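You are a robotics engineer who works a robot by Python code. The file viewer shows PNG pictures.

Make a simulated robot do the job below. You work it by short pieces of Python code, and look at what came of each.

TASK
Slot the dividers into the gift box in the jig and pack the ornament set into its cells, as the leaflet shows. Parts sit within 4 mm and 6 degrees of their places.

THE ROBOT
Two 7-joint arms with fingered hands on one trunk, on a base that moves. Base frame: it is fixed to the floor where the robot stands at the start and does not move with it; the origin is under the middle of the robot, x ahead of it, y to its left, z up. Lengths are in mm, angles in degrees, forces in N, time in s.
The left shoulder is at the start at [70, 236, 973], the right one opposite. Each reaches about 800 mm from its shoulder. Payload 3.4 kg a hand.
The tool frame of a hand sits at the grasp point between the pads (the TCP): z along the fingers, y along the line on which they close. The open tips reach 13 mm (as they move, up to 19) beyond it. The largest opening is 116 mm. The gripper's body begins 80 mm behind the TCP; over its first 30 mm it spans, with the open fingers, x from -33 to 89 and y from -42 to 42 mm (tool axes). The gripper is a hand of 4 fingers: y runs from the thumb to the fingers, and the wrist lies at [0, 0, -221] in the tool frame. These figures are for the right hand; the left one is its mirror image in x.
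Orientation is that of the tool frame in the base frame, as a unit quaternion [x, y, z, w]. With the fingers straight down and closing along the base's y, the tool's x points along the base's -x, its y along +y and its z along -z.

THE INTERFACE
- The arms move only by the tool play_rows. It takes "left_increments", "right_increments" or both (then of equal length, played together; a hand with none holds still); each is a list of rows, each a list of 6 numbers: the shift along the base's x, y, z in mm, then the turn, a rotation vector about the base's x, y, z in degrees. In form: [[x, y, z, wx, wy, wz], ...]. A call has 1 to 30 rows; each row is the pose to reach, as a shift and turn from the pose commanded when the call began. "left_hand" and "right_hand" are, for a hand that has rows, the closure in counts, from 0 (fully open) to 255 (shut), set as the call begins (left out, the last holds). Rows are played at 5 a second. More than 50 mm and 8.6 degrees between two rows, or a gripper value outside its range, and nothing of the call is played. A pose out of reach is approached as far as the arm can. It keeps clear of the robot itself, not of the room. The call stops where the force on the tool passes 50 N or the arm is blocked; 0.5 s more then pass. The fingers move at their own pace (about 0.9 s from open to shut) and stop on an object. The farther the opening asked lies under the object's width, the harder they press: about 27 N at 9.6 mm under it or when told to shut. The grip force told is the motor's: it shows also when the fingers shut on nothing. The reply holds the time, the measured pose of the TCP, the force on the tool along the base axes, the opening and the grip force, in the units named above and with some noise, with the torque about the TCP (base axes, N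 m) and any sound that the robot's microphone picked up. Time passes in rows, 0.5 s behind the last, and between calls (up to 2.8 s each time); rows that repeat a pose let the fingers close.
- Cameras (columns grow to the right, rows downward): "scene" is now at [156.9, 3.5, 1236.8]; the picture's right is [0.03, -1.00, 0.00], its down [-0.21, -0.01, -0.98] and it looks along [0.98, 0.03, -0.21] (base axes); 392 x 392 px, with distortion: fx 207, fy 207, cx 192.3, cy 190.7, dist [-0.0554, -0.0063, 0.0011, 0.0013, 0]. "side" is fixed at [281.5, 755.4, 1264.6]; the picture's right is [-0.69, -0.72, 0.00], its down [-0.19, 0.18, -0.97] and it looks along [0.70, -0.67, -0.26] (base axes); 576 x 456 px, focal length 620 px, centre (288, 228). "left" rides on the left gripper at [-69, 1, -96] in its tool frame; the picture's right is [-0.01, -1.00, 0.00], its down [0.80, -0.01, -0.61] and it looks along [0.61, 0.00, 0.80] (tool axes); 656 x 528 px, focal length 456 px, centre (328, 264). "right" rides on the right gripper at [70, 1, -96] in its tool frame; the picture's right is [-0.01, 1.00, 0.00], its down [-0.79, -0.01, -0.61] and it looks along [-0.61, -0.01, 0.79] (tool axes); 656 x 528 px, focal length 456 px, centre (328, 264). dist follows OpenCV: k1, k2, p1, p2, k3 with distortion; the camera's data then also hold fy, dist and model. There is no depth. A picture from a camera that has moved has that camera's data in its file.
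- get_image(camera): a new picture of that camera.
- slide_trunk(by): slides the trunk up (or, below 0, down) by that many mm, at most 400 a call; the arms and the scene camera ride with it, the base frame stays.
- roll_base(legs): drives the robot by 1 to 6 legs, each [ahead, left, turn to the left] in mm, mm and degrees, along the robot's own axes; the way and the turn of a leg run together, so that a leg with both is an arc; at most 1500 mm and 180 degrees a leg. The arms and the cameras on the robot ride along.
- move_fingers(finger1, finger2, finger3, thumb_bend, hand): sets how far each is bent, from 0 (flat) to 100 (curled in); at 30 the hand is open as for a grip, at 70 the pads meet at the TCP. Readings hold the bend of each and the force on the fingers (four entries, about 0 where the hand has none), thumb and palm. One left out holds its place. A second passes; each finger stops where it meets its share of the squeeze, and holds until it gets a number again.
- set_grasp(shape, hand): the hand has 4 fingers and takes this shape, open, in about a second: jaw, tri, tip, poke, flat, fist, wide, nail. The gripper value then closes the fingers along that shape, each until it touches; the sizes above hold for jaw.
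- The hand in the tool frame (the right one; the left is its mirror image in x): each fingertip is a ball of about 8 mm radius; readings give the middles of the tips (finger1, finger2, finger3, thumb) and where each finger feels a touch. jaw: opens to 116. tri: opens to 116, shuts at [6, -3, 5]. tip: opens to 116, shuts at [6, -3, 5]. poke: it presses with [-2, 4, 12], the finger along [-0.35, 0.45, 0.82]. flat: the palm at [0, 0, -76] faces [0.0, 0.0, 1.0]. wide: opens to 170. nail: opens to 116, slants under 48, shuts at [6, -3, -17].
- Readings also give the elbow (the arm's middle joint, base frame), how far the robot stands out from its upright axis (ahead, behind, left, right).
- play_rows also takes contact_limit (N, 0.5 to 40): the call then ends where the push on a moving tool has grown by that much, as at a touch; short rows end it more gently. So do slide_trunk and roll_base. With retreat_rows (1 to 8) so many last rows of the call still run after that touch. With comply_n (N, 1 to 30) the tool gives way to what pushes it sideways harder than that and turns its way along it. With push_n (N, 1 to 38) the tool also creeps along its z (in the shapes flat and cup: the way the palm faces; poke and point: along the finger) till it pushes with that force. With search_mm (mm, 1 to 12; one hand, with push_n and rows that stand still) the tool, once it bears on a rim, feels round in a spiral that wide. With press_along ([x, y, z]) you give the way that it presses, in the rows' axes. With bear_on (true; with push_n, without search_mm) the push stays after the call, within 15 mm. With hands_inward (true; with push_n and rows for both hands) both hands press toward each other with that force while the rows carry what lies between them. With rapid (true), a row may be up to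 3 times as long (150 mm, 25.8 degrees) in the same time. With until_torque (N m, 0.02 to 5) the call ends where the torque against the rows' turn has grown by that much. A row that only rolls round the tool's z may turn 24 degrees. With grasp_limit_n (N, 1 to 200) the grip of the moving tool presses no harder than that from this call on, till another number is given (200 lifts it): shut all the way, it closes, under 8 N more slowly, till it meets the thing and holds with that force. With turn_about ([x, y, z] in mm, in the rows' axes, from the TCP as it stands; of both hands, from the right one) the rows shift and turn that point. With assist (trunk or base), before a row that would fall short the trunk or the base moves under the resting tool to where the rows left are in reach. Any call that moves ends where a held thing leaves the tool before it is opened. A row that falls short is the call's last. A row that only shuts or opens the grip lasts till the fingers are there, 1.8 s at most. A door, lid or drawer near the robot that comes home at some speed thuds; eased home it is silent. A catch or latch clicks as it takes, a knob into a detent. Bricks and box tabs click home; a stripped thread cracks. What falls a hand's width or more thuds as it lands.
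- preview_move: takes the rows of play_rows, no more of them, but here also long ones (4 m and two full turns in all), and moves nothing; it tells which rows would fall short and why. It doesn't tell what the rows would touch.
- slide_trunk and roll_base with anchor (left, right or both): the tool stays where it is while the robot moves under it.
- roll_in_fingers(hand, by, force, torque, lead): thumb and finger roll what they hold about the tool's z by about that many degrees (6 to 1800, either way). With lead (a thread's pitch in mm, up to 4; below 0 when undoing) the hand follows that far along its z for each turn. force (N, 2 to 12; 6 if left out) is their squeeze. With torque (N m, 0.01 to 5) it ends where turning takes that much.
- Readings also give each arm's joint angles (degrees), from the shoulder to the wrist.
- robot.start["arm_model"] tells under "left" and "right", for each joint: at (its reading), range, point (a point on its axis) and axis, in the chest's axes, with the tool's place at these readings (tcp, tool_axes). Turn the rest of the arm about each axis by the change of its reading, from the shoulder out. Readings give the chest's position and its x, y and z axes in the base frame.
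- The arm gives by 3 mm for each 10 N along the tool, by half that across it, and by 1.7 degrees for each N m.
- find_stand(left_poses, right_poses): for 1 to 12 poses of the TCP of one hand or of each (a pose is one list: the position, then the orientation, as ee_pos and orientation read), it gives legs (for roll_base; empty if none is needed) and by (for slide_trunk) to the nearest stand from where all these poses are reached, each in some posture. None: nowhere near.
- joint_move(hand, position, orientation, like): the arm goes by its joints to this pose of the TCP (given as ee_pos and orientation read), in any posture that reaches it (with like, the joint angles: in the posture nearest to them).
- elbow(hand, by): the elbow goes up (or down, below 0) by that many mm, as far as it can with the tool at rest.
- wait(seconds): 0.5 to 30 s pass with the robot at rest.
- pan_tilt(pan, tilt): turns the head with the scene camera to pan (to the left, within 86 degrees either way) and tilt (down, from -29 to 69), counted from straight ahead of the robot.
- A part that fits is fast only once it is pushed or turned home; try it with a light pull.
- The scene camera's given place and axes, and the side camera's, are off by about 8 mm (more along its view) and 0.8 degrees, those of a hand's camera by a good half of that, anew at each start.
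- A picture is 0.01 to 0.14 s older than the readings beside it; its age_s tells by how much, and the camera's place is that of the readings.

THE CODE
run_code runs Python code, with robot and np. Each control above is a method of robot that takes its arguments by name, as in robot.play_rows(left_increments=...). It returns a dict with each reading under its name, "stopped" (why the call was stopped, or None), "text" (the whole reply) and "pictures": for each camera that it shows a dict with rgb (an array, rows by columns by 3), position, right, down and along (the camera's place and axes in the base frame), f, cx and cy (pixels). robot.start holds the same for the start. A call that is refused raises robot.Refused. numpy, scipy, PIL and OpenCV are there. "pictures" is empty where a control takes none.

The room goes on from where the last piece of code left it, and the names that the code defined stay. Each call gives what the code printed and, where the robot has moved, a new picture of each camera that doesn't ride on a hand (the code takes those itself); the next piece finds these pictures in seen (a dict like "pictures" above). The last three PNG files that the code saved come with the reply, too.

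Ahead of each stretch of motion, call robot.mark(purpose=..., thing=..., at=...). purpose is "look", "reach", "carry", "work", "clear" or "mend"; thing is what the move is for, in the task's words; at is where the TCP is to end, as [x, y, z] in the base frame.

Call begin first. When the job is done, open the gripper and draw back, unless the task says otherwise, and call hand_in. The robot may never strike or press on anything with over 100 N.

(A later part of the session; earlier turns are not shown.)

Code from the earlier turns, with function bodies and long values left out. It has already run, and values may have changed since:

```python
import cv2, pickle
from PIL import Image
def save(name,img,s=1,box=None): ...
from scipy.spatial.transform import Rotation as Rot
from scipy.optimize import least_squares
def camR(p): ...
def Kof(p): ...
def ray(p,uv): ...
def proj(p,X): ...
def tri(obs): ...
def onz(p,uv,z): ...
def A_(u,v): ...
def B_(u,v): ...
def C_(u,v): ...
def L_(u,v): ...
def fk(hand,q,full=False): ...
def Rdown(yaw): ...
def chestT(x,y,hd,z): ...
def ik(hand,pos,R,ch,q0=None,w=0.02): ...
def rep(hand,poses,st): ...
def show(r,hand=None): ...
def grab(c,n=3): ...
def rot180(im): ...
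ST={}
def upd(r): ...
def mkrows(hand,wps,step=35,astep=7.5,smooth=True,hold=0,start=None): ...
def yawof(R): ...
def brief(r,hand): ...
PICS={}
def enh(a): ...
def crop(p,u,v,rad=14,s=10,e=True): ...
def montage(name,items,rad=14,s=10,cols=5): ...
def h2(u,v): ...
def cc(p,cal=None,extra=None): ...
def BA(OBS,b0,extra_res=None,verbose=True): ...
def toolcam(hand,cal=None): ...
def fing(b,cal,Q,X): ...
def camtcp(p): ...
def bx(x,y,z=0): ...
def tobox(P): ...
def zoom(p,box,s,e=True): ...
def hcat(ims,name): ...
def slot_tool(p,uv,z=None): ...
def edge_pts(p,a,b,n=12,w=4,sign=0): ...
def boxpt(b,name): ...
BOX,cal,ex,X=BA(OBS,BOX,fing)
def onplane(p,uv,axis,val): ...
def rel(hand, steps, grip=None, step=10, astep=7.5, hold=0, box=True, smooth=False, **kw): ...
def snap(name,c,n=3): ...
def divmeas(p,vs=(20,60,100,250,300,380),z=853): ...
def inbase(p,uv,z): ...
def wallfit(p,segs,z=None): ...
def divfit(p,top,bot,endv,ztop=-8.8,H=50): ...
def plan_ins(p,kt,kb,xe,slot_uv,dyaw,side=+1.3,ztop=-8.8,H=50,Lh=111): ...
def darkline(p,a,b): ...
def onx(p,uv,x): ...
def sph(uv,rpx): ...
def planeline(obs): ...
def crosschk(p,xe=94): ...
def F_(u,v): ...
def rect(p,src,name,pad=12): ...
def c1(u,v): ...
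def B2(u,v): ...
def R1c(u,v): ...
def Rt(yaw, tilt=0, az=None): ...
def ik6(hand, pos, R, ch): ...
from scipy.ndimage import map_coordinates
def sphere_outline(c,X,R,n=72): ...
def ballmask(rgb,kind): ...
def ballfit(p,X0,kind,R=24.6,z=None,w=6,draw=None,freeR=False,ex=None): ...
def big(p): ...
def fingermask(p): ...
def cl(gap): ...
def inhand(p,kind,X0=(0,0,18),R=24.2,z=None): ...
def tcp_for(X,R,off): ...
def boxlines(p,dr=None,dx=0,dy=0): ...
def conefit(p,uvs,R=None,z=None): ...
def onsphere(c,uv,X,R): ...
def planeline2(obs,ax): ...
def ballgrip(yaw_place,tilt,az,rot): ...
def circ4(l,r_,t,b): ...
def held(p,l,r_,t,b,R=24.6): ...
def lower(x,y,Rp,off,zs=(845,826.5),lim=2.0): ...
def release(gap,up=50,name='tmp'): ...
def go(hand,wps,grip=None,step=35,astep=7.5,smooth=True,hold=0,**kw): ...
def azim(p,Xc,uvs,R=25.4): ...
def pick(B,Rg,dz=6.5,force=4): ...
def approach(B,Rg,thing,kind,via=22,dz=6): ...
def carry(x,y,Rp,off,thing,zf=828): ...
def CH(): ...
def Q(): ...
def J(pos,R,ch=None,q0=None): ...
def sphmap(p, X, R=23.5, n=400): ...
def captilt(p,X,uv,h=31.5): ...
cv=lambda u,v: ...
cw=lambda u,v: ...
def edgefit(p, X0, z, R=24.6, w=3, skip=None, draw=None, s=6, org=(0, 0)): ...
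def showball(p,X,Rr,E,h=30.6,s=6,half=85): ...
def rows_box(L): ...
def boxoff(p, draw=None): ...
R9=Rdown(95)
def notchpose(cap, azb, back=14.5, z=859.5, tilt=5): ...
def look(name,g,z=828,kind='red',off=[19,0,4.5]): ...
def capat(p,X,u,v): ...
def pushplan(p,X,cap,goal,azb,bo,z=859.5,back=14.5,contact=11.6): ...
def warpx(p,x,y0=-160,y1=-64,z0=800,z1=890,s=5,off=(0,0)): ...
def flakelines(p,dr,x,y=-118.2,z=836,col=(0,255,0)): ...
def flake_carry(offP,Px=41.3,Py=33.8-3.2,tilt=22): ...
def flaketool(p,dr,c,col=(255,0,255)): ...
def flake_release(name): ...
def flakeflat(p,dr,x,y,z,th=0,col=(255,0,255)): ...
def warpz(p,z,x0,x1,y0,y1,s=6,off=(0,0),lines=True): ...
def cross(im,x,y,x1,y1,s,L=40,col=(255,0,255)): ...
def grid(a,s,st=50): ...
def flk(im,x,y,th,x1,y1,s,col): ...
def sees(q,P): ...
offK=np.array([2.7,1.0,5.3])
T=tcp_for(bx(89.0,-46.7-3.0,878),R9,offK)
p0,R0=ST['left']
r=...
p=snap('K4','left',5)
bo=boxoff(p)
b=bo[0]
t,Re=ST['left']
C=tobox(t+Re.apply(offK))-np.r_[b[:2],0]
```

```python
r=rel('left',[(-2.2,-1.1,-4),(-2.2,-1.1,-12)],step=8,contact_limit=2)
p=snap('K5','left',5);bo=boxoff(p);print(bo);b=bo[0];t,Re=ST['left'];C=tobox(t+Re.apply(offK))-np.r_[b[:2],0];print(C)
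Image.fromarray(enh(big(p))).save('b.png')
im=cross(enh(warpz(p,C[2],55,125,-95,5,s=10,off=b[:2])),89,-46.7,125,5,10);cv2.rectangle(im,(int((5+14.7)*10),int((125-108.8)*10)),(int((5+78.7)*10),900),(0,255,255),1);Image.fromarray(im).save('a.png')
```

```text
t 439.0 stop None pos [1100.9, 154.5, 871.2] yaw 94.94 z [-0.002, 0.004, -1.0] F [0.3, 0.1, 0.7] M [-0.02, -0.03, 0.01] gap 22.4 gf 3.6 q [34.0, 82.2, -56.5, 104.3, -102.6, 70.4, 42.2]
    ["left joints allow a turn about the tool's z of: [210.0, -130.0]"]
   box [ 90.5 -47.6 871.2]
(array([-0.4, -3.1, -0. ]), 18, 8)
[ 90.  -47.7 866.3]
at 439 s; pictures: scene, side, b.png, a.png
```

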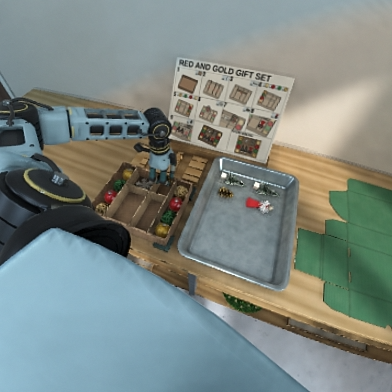

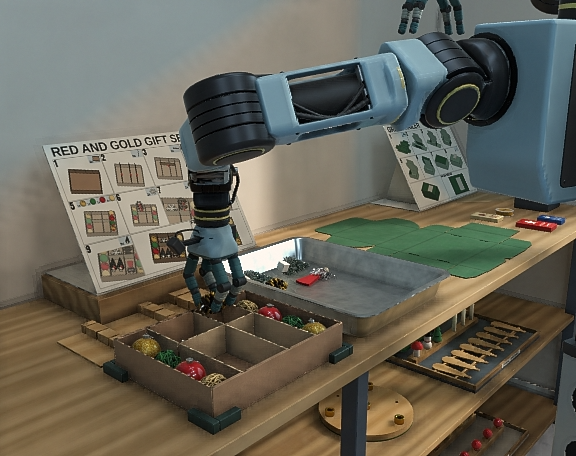

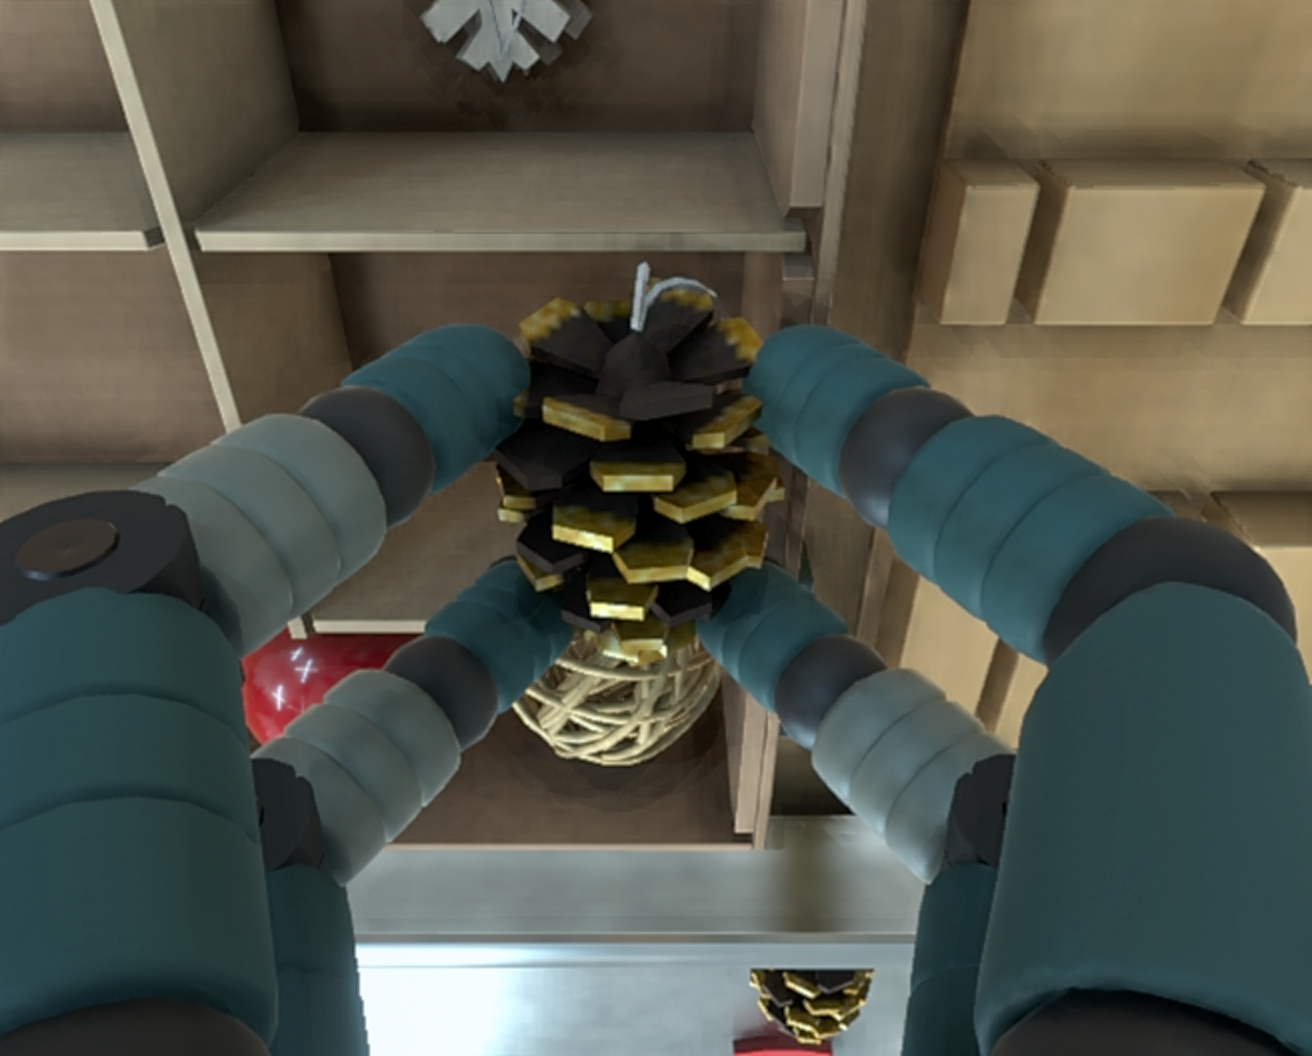

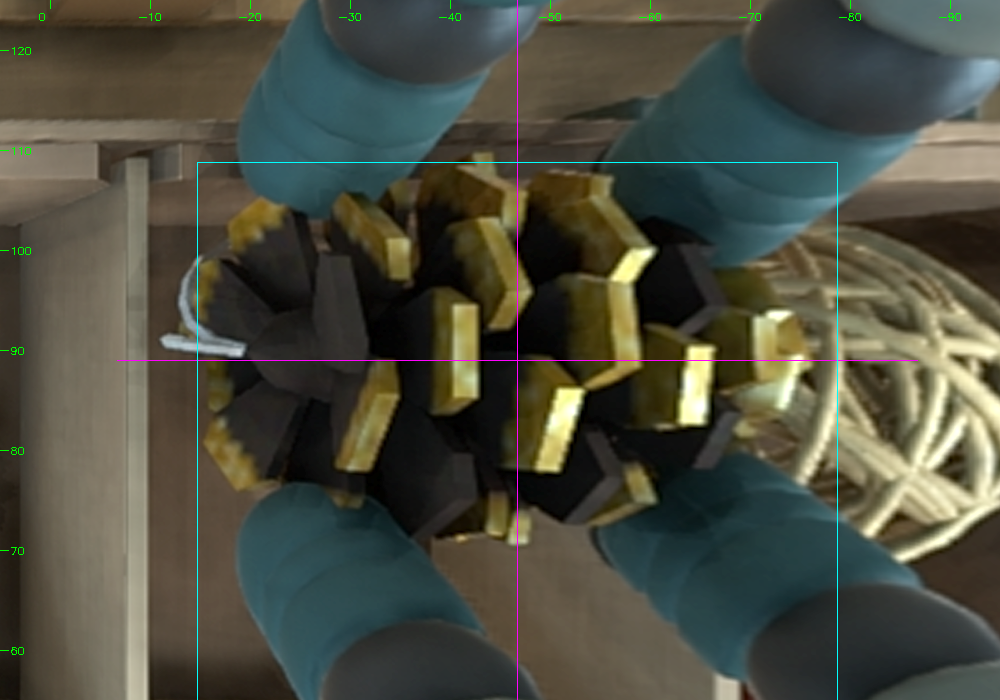

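```python
r=rel('left',[(-1.3,0.3,0)])
robot.mark(purpose='clear',thing='pine cone',at=list(ST['left'][0]+[0,0,20]))
r=upd(robot.play_rows(left_increments=rows_box([(0,0,0),(0,0,0),(0,0,2),(0,0,10),(-5,0,20)]),left_hand=cl(48),grasp_limit_n=20));brief(r,'left')
p=snap('K6','left',5);bo=boxoff(p);print(bo);b=bo[0]
Image.fromarray(enh(big(p))).save('b.png')
def conecell(p,b,z=822):
    im=enh(warpz(p,z,25,115,-90,0,s=10,off=b[:2]));cross(im,89.5,-46.7,115,0,10);cross(im,51,-46.7,115,0,10)
    cv2.rectangle(im,(147,int((115-108.8)*10)),(787,int((115-32.1)*10)),(0,255,255),1);return im
Image.fromarray(conecell(p,b)).save('a.png')
```

```text
t 439.5 stop None pos [1100.6, 155.9, 872.3] yaw 94.94 z [-0.0, 0.003, -1.0] F [0.3, -0.2, -0.3] M [-0.02, -0.01, -0.03] gap 22.4 gf 4.1 q [33.9, 82.5, -56.5, 104.5, -102.6, 70.2, 42.3]
    ["left joints allow a turn about the tool's z of: [210.0, -130.0]"]
   box [ 90.4 -46.2 872.3]
t 442.0 stop None pos [1094.6, 154.1, 890.5] yaw 94.94 z [-0.0, 0.003, -1.0] F [-0.2, -0.2, -0.5] M [-0.01, 0.01, 0.02] gap 47.9 gf 0.1 q [34.6, 85.1, -55.4, 107.8, -100.9, 71.7, 43.2]
    ["left joints allow a turn about the tool's z of: [210.0, -130.0]"]
(array([-1. , -2.4,  0. ]), 26, 7)
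at 442 s; pictures: scene, side, b.png, a.png
```

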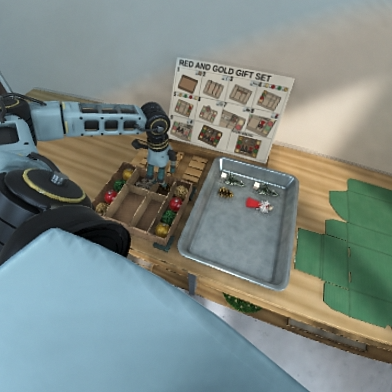

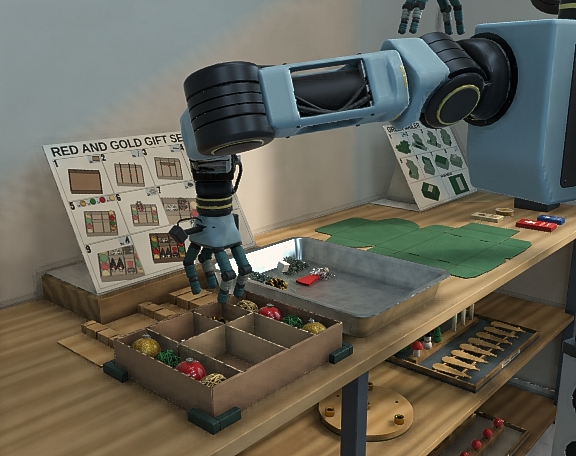

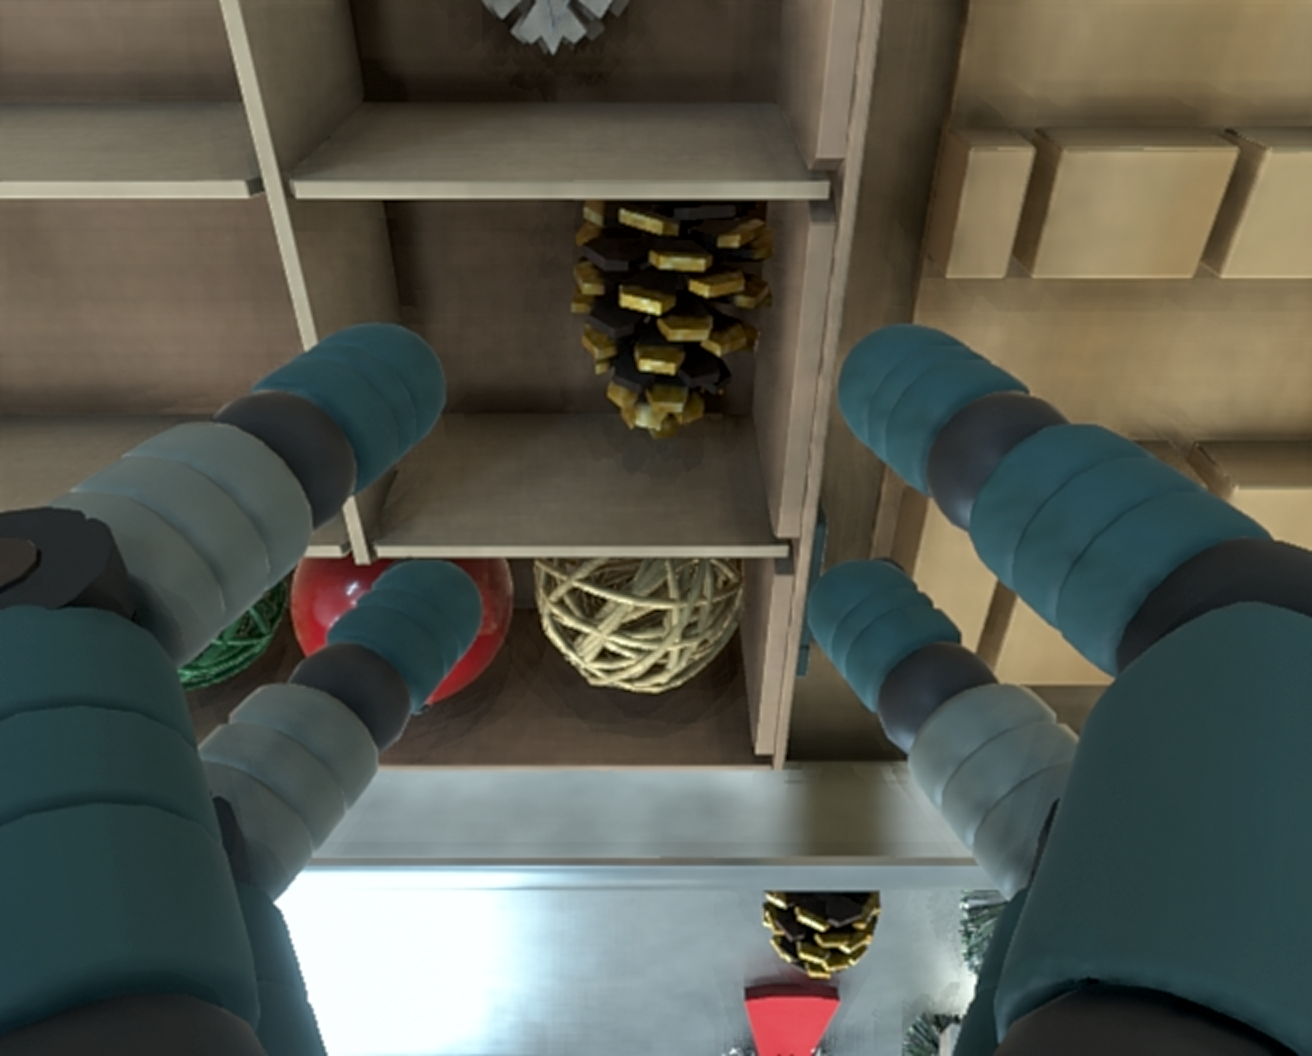

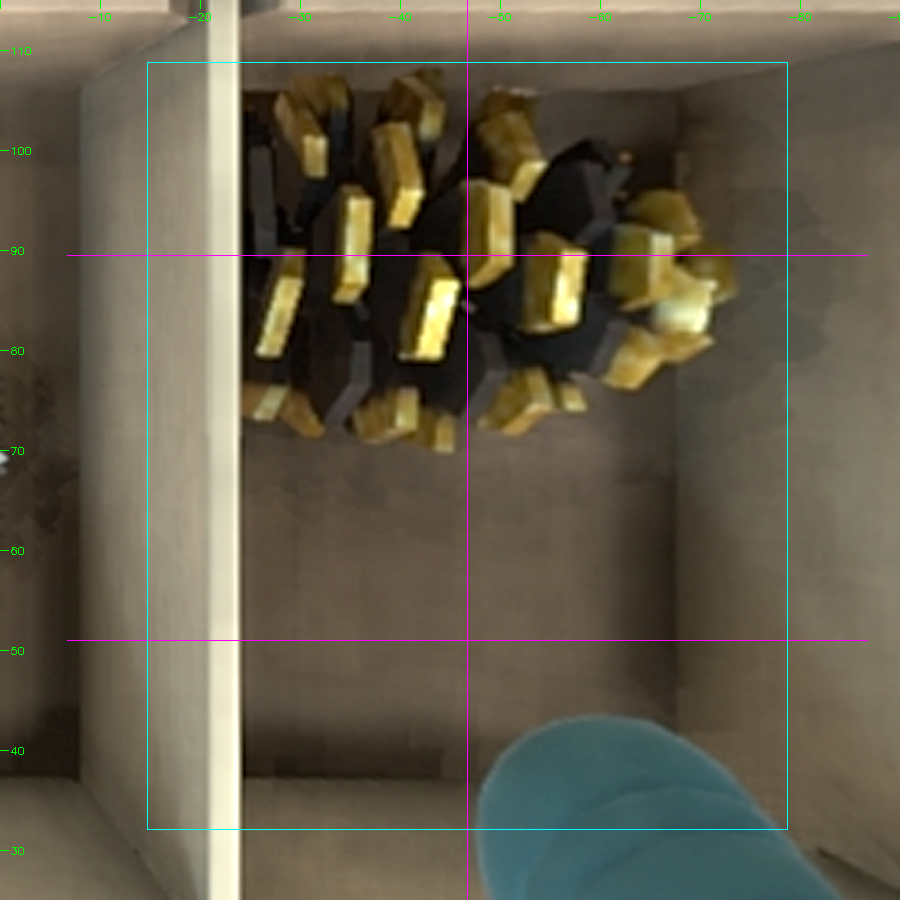

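```python
prof_s=np.array([-28,-24,-18,-10,-3,5,12,18,24,28]);prof_r=np.array([6,14.5,17,18.3,18.3,17,15,12,8,2.]) # s from base(-) to tip(+)
def cone_pts(p,pose,n=(60,50)):
    S,A=np.meshgrid(np.linspace(-24,27,n[0]),np.radians(np.linspace(-85,85,n[1])));R_=np.interp(S,prof_s,prof_r)-.8
    return np.c_[(R_*np.sin(A)).ravel(),-S.ravel(),(R_*np.cos(A)).ravel()]
def cone_world(L,pose,off=(0,0)):
    x,y,z,yaw,roll,pitch=pose;Q=Rot.from_euler('yxz',[roll,pitch,yaw],degrees=True).apply(L)+[x+off[0],y+off[1],z];a=np.radians(BOX[2])
    return np.c_[BOX[0]+Q[:,0]*np.cos(a)-Q[:,1]*np.sin(a),BOX[1]+Q[:,0]*np.sin(a)+Q[:,1]*np.cos(a),Q[:,2]]
def goldness(p,sg):
    f=p['rgb'].astype(np.float32);g=np.sqrt(np.clip(f[...,0]-f[...,2],0,None));return cv2.GaussianBlur(g,(0,0),sg)
def conereg(ref,refpose,p,pose0,off=(0,0),ymax=None,free=(0,1,3,4),Lm=None):
    L=cone_pts(ref,refpose,(110,80));uv=proj(cc(ref),cone_world(L,refpose));ok=~fingermask(ref)[np.int32(uv[:,1]),np.int32(uv[:,0])] if Lm is None else Lm(L)
    if ymax is not None:ok&=L[:,1]<ymax
    L=L[ok];uv=uv[ok];pose=np.array(pose0,float);c=cc(p);free=list(free)
    for sg in(3,1.5,.8):
        a=map_coordinates(goldness(ref,sg),[uv[:,1],uv[:,0]],order=1);a=(a-a.mean())/a.std();G=goldness(p,sg)
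        def res(q):
            ps=pose.copy();ps[free]=q;w=proj(c,cone_world(L,ps,off));b=map_coordinates(G,[w[:,1],w[:,0]],order=1,mode='nearest');return (b-b.mean())/b.std()-a
        s=least_squares(res,pose[free],diff_step=None,x_scale=1,jac='3-point',loss='soft_l1');pose[free]=s.x
    return pose,1-np.mean(res(s.x)**2)/2
refA=[74.5,-260,821,-0.3,0,0];allp=lambda L:np.ones(len(L),bool)
print('K2',conereg(PICS['K1'],refA,PICS['K2'],refA,Lm=allp))
print('K6',conereg(PICS['K1'],refA,PICS['K6'],[89,-45.6,822,-3,0,0],off=b[:2],ymax=15,Lm=allp))
print('K6',conereg(PICS['K1'],refA,PICS['K6'],[89,-45.6,822,-3,0,0],off=b[:2],ymax=15,Lm=allp,free=(0,1,3,4,5)))
Image.fromarray(np.hstack([np.array(zoom(PICS['K1'],(265,55,395,245),5)),np.array(zoom(PICS['K6'],(270,45,400,235),5))])).save('a.png')
```

```text
K2 (array([  74.5, -259.5,  821. ,    0. ,    0.4,    0. ]), np.float32(0.63287616))
K6 (array([ 88.2, -46.1, 822. ,  -5.2,   1.3,   0. ]), np.float32(0.8147346))
K6 (array([ 88.2, -46.3, 822. ,  -5.3,   1.3,  -1.2]), np.float32(0.8221466))
at 442 s; pictures: a.png
```

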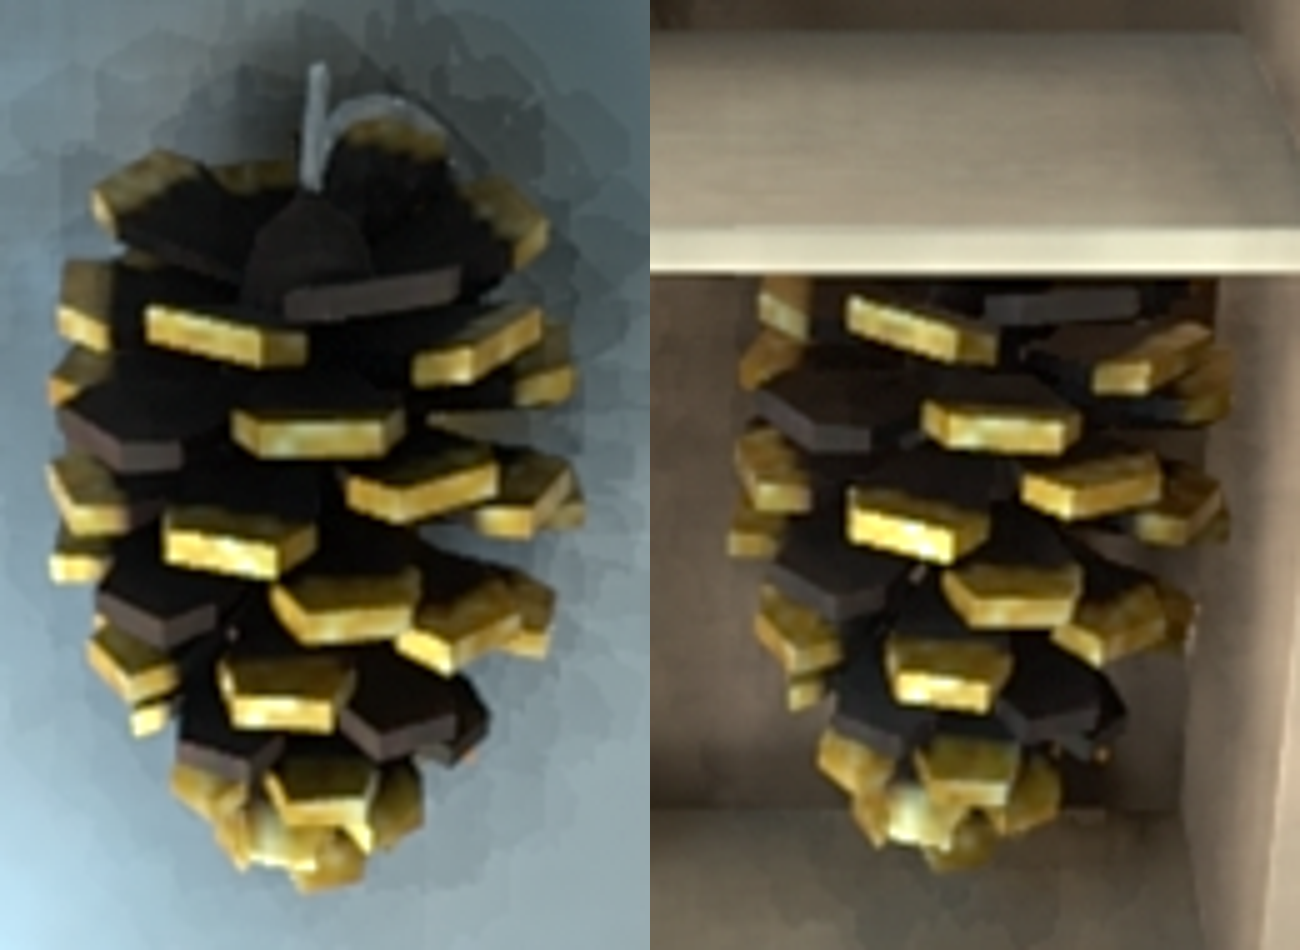

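```python
robot.mark(purpose='mend',thing='pine cone',at=list(bx(43,-50.3,830.5)))
r=go('left',[(bx(34.5,-50.3,874),R9,25)])
r=upd(robot.move_fingers(thumb_bend=64,hand='left'));print(r['left_fingertips'],r['left_bend'])
p=snap('K7','left',5);bo=boxoff(p);print(bo);b=bo[0];print(tobox(ST['left'][0])-np.r_[b[:2],0])
Image.fromarray(enh(big(p))).save('b.png')
```

```text
t 443.2 stop None pos [1046.3, 148.2, 875.1] yaw 95.03 z [0.0, -0.006, -1.0] F [0.0, -0.5, 0.2] M [0.03, -0.01, -0.02] gap 47.9 gf 0.0 q [29.8, 92.1, -59.1, 117.7, -102.8, 63.1, 49.3]
    ["left joints allow a turn about the tool's z of: [220.0, -120.0]"]
[[-19.6, 32.8, 4.6], [19.5, 31.8, 5.1], [19.4, -31.9, 4.4], [-18.8, -16.9, 5.5]] [53.0, 53.0, 53.0, 64.0]
(array([ 0.8, -2.3, -0.1]), 33, 12)
[ 34.8 -47.1 875.1]
at 444 s; pictures: scene, side, b.png
```

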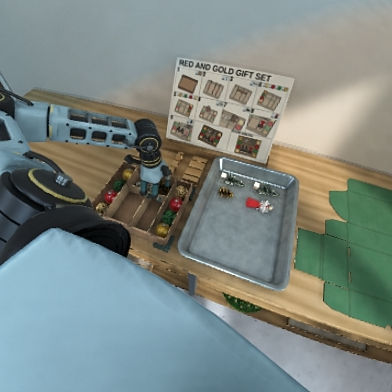

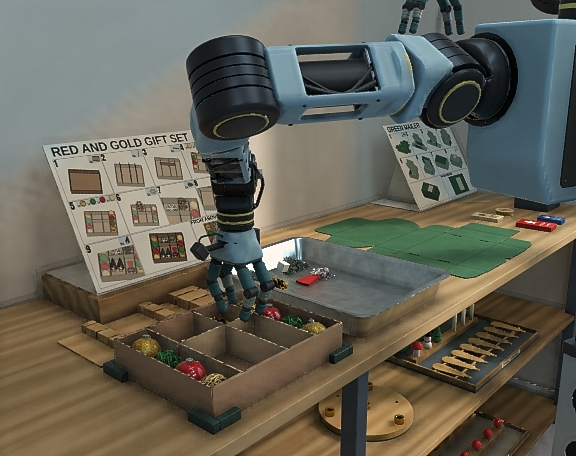

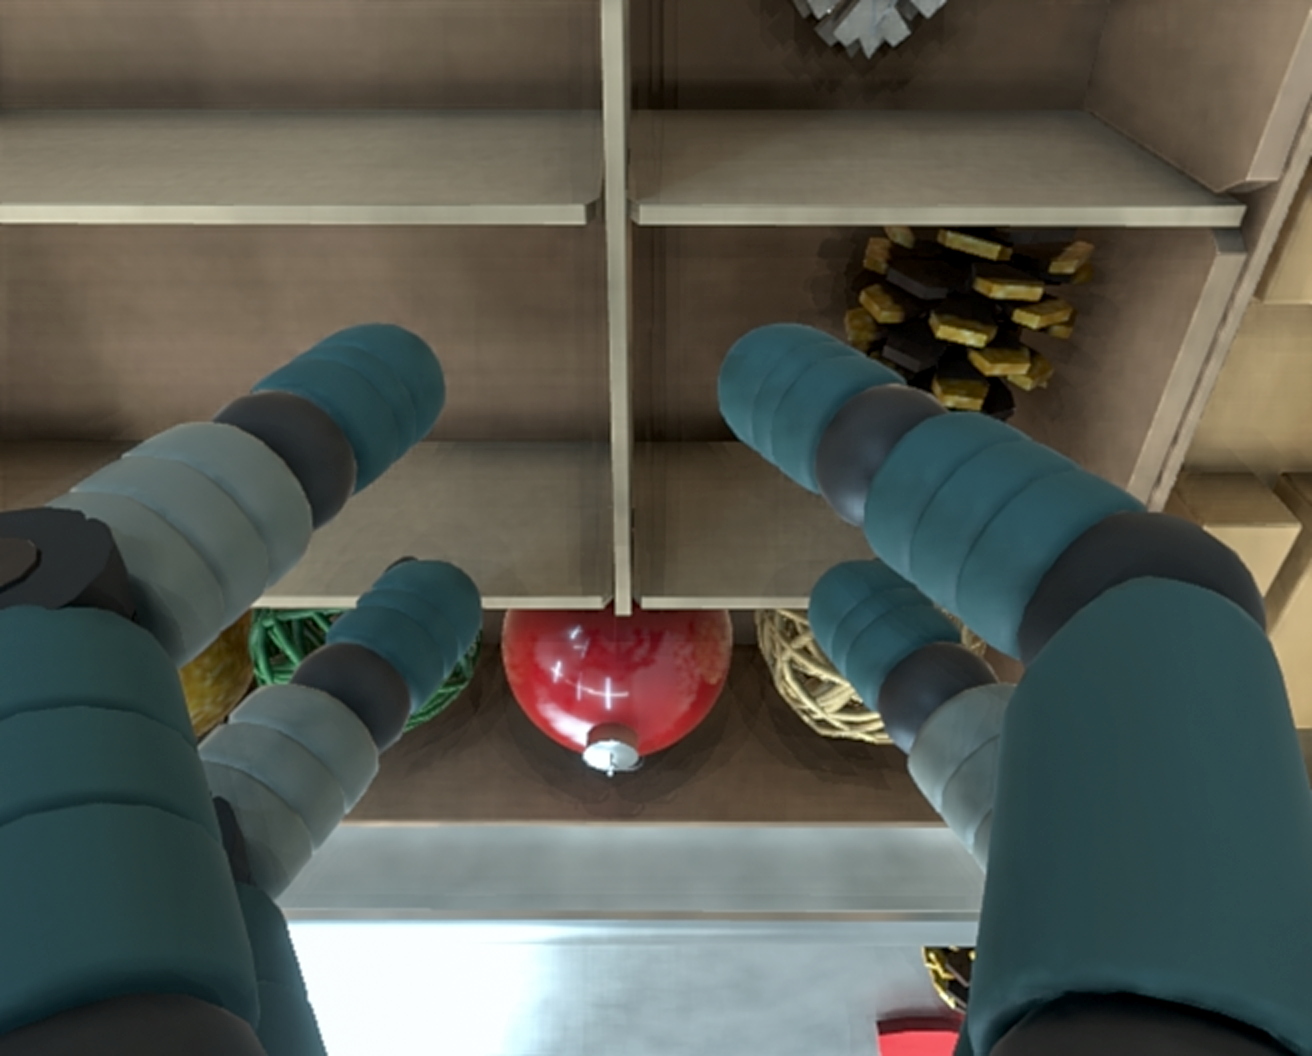

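```python
r=rel('left',[(0.3,0,-15),(0.6,0,-30),(1.0,0,-44.5)],step=10,contact_limit=2)
print(r['left_finger forces'],r.get('left_touch'))
p=snap('K8','left',5);bo=boxoff(p);print(bo);b=bo[0];print(tobox(ST['left'][0])-np.r_[b[:2],0])
Image.fromarray(enh(big(p))).save('b.png')
Image.fromarray(conecell(p,b)).save('a.png')
```

```text
t 446.3 stop None pos [1046.1, 146.1, 829.2] yaw 94.94 z [-0.004, -0.007, -1.0] F [-0.2, 0.1, -0.4] M [-0.02, 0.02, -0.01] gap 34.9 gf 0.1 q [26.7, 86.2, -61.4, 112.2, -107.9, 59.5, 49.8]
    ["left joints allow a turn about the tool's z of: [220.0, -120.0]"]
   box [ 35.2 -51.1 829.2]
[0.1, 0.0, 0.1, 0.0, 0.0, 0.0] None
(array([-0.3, -3.2, -0.2]), 23, 13)
[ 34.5 -47.7 828.8]
at 446 s; pictures: scene, side, b.png, a.png
```

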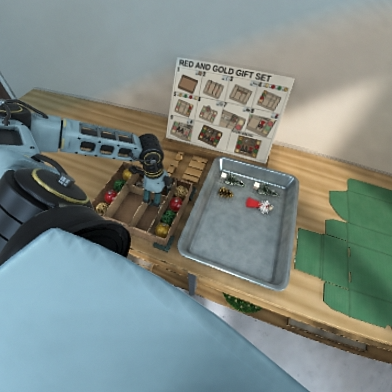

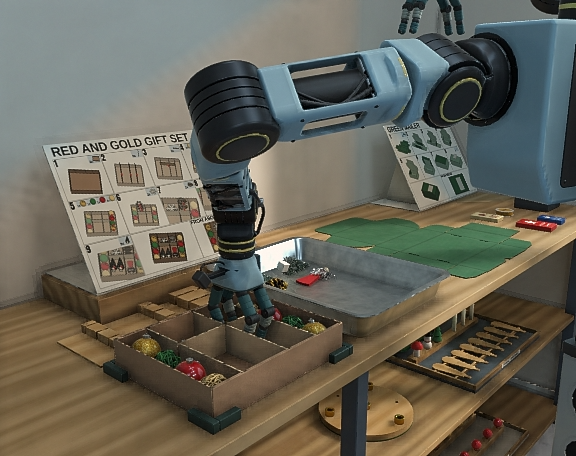

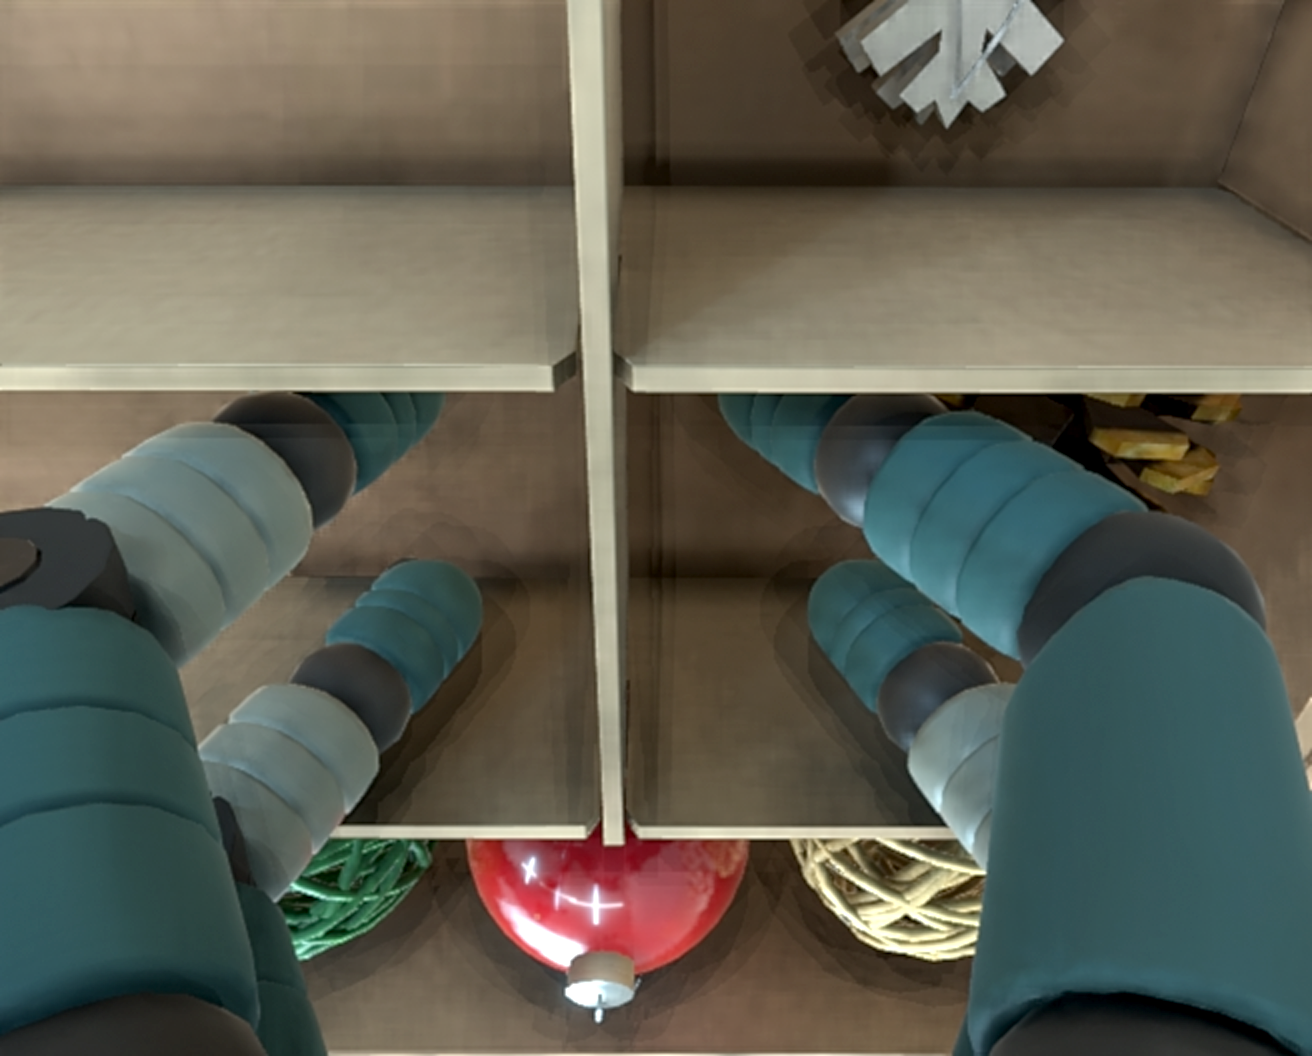

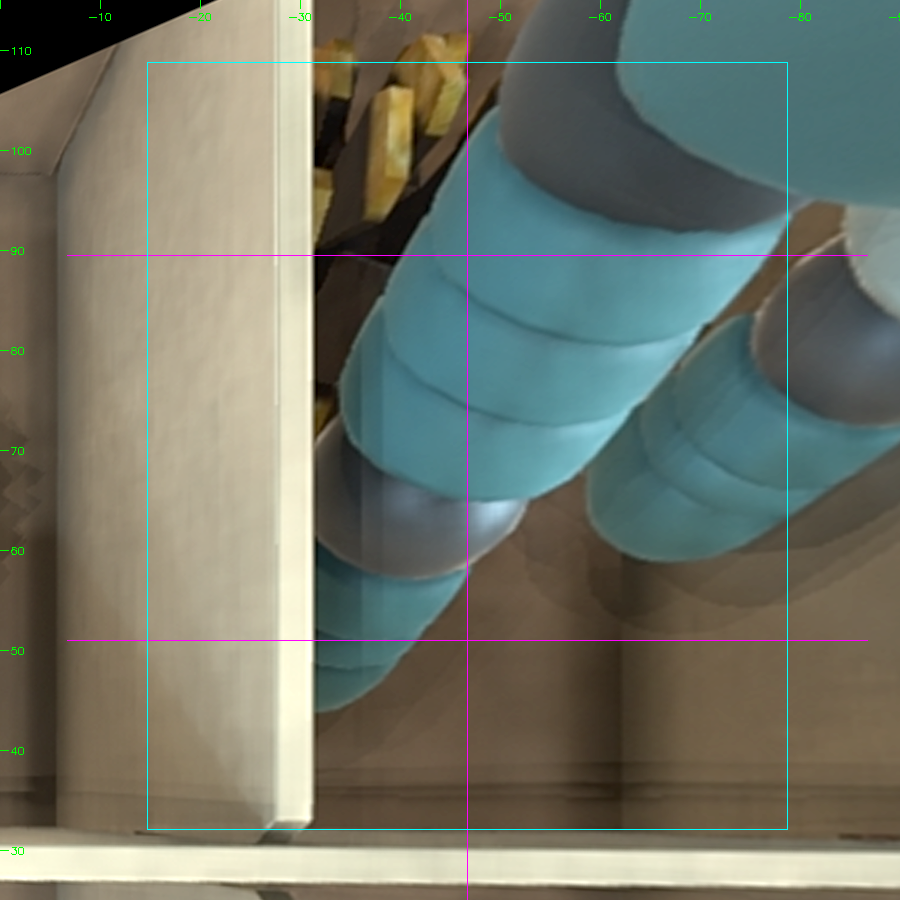

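```python
r=rel('left',[(2.5,0.2,0),(4.5,0.3,0),(5.5,0.3,0),(6.5,0.3,0)],step=10,contact_limit=1.5)
print(r['left_finger forces'],r.get('left_touch'))
p=snap('K9','left',5);bo=boxoff(p);print(bo);b=bo[0];print(tobox(ST['left'][0])-np.r_[b[:2],0])
def cmpw(names,z,x0,x1,y0,y1,s):
    return np.hstack([enh(warpz(PICS[n],z,x0,x1,y0,y1,s=s,off=boxoff(PICS[n])[0][:2])) for n in names])
Image.fromarray(cmpw(['K8','K9'],832,60,112,-75,-25,14)).save('a.png')
```

```text
t 447.1 stop None pos [1052.9, 146.8, 830.6] yaw 94.94 z [-0.004, -0.007, -1.0] F [0.4, 0.2, 0.7] M [0.01, 0.03, 0.01] gap 34.9 gf 0.1 q [27.2, 85.5, -61.0, 110.9, -107.3, 60.3, 48.8]
    ["left joints allow a turn about the tool's z of: [220.0, -120.0]"]
   box [ 42.1 -51.  830.6]
[0.0, 0.0, 0.1, 0.0, 0.0, 0.0] None
(array([ 1. , -3.5, -0.2]), 24, 13)
[ 40.9 -47.5 830.3]
at 447 s; pictures: scene, side, a.png
```

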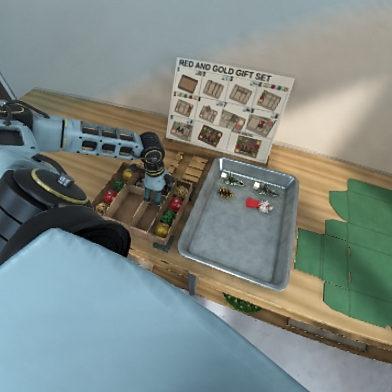

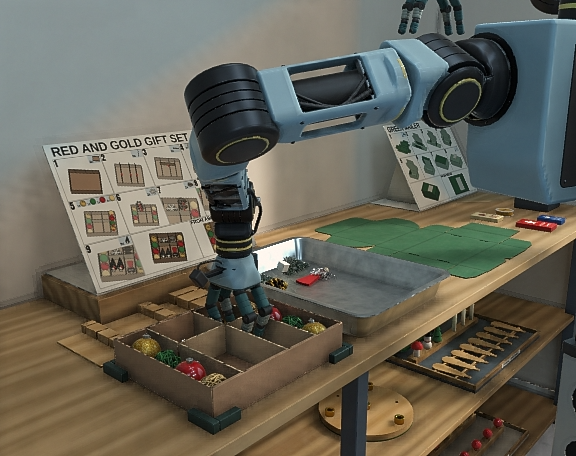

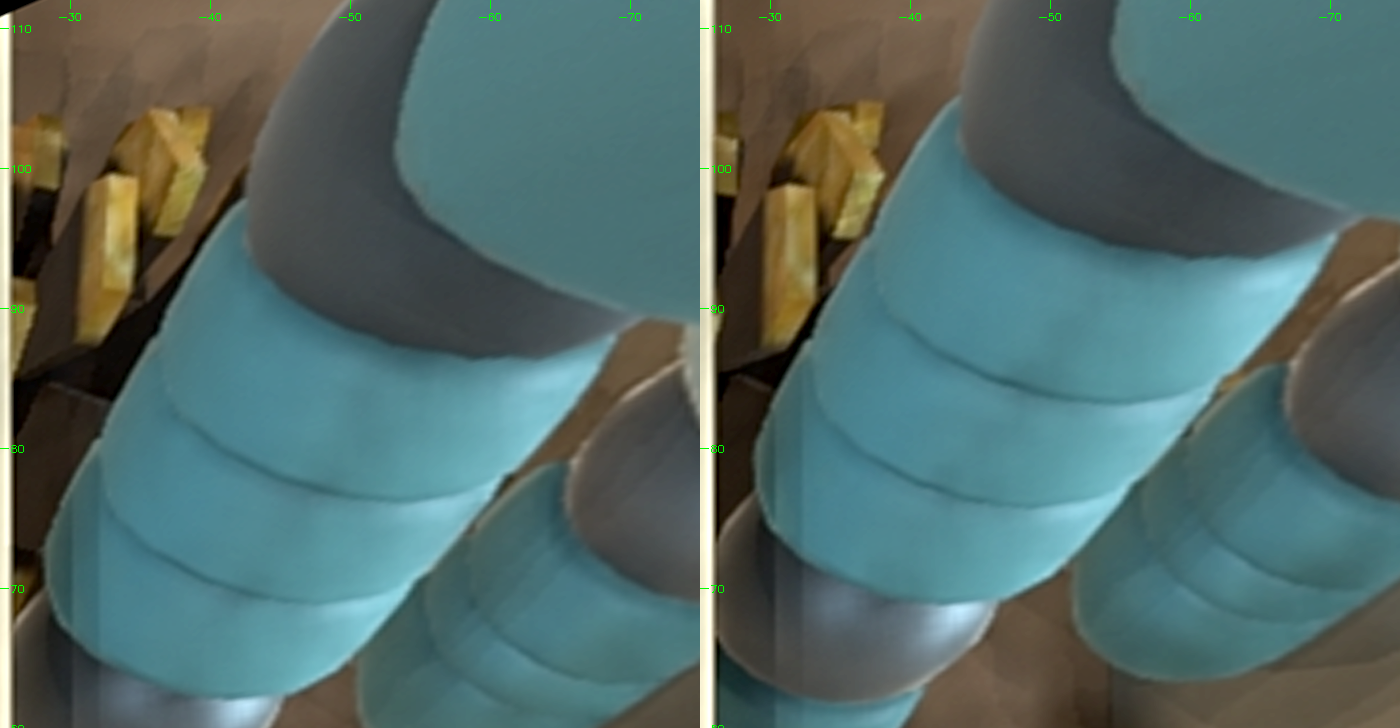

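```python
def vis(p,pose,off,vmin):
    hsv=cv2.cvtColor(cv2.GaussianBlur(p['rgb'],(0,0),1),cv2.COLOR_RGB2HSV);fm=((hsv[...,0]>75)&(hsv[...,0]<130)).astype(np.uint8);fm=cv2.morphologyEx(fm,cv2.MORPH_OPEN,np.ones((7,7),np.uint8));fm=cv2.dilate(fm,np.ones((7,7),np.uint8))>0
    def f(L):
        uv=proj(cc(p),cone_world(L,pose,off));u=np.clip(np.int32(uv[:,0]),0,655);v=np.clip(np.int32(uv[:,1]),0,527);return (~fm[v,u])&(uv[:,1]>vmin)&(uv[:,1]<255)&(uv[:,0]>470)
    return f
for n,y0 in[('K7',-5),('K8',-5),('K9',0),('K9',-5)]:
    q=PICS[n];bb=boxoff(q)[0];ps=[88.2,-46.1,822,y0,0,0]
    print(n,conereg(PICS['K1'],refA,q,ps,off=bb[:2],Lm=vis(q,ps,bb[:2],200 if n!='K7' else 118)))
```

```text
K7 (array([ 85.3, -45.9, 822. ,  -8.8,   9.6,   0. ]), np.float32(0.78229254))
K8 (array([ 88.3, -45.5, 822. ,  -6.8,  -0.3,   0. ]), np.float32(0.7687623))
K9 (array([ 85.2, -44. , 822. ,  -9.3,  11.1,   0. ]), np.float32(0.6758251))
K9 (array([ 89.2, -44.5, 822. ,  -3.3,   0.2,   0. ]), np.float32(0.7328185))
at 447 s; pictures: none, as the robot has not moved
```

```python
robot.mark(purpose='clear',thing='pine cone',at=list(bx(70,-55,890)))
r=rel('left',[(-3,0,0.5),(-5,0,8),(-5,0,30),(0,0,48),(28,-8,60)],step=18)
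p=snap('K10','left',5);bo=boxoff(p);print(bo);b=bo[0];print(tobox(ST['left'][0])-np.r_[b[:2],0])
print(conereg(PICS['K1'],refA,p,[89,-45.6,822,-2,0,0],off=b[:2],ymax=15,Lm=lambda L:(L[:,1]>-14)|(L[:,0]<-3)))
Image.fromarray(enh(big(p))).save('b.png')
Image.fromarray(conecell(p,b)).save('a.png')
```

```text
t 448.8 stop None pos [1082.6, 141.4, 890.4] yaw 94.94 z [-0.004, -0.007, -1.0] F [-0.6, -0.1, -0.8] M [0.03, 0.0, 0.02] gap 34.9 gf 0.1 q [32.7, 86.0, -54.6, 111.4, -101.3, 70.8, 46.1]
    ["left joints allow a turn about the tool's z of: [210.0, -120.0]"]
   box [ 71.2 -59.  890.4]
(array([-0.3, -2.4, -0.1]), 28, 5)
[ 70.5 -57.3 890.1]
(array([ 81.9, -44.5, 822. ,  -6.8,  26.9,   0. ]), np.float32(0.56603456))
at 449 s; pictures: scene, side, b.png, a.png
```

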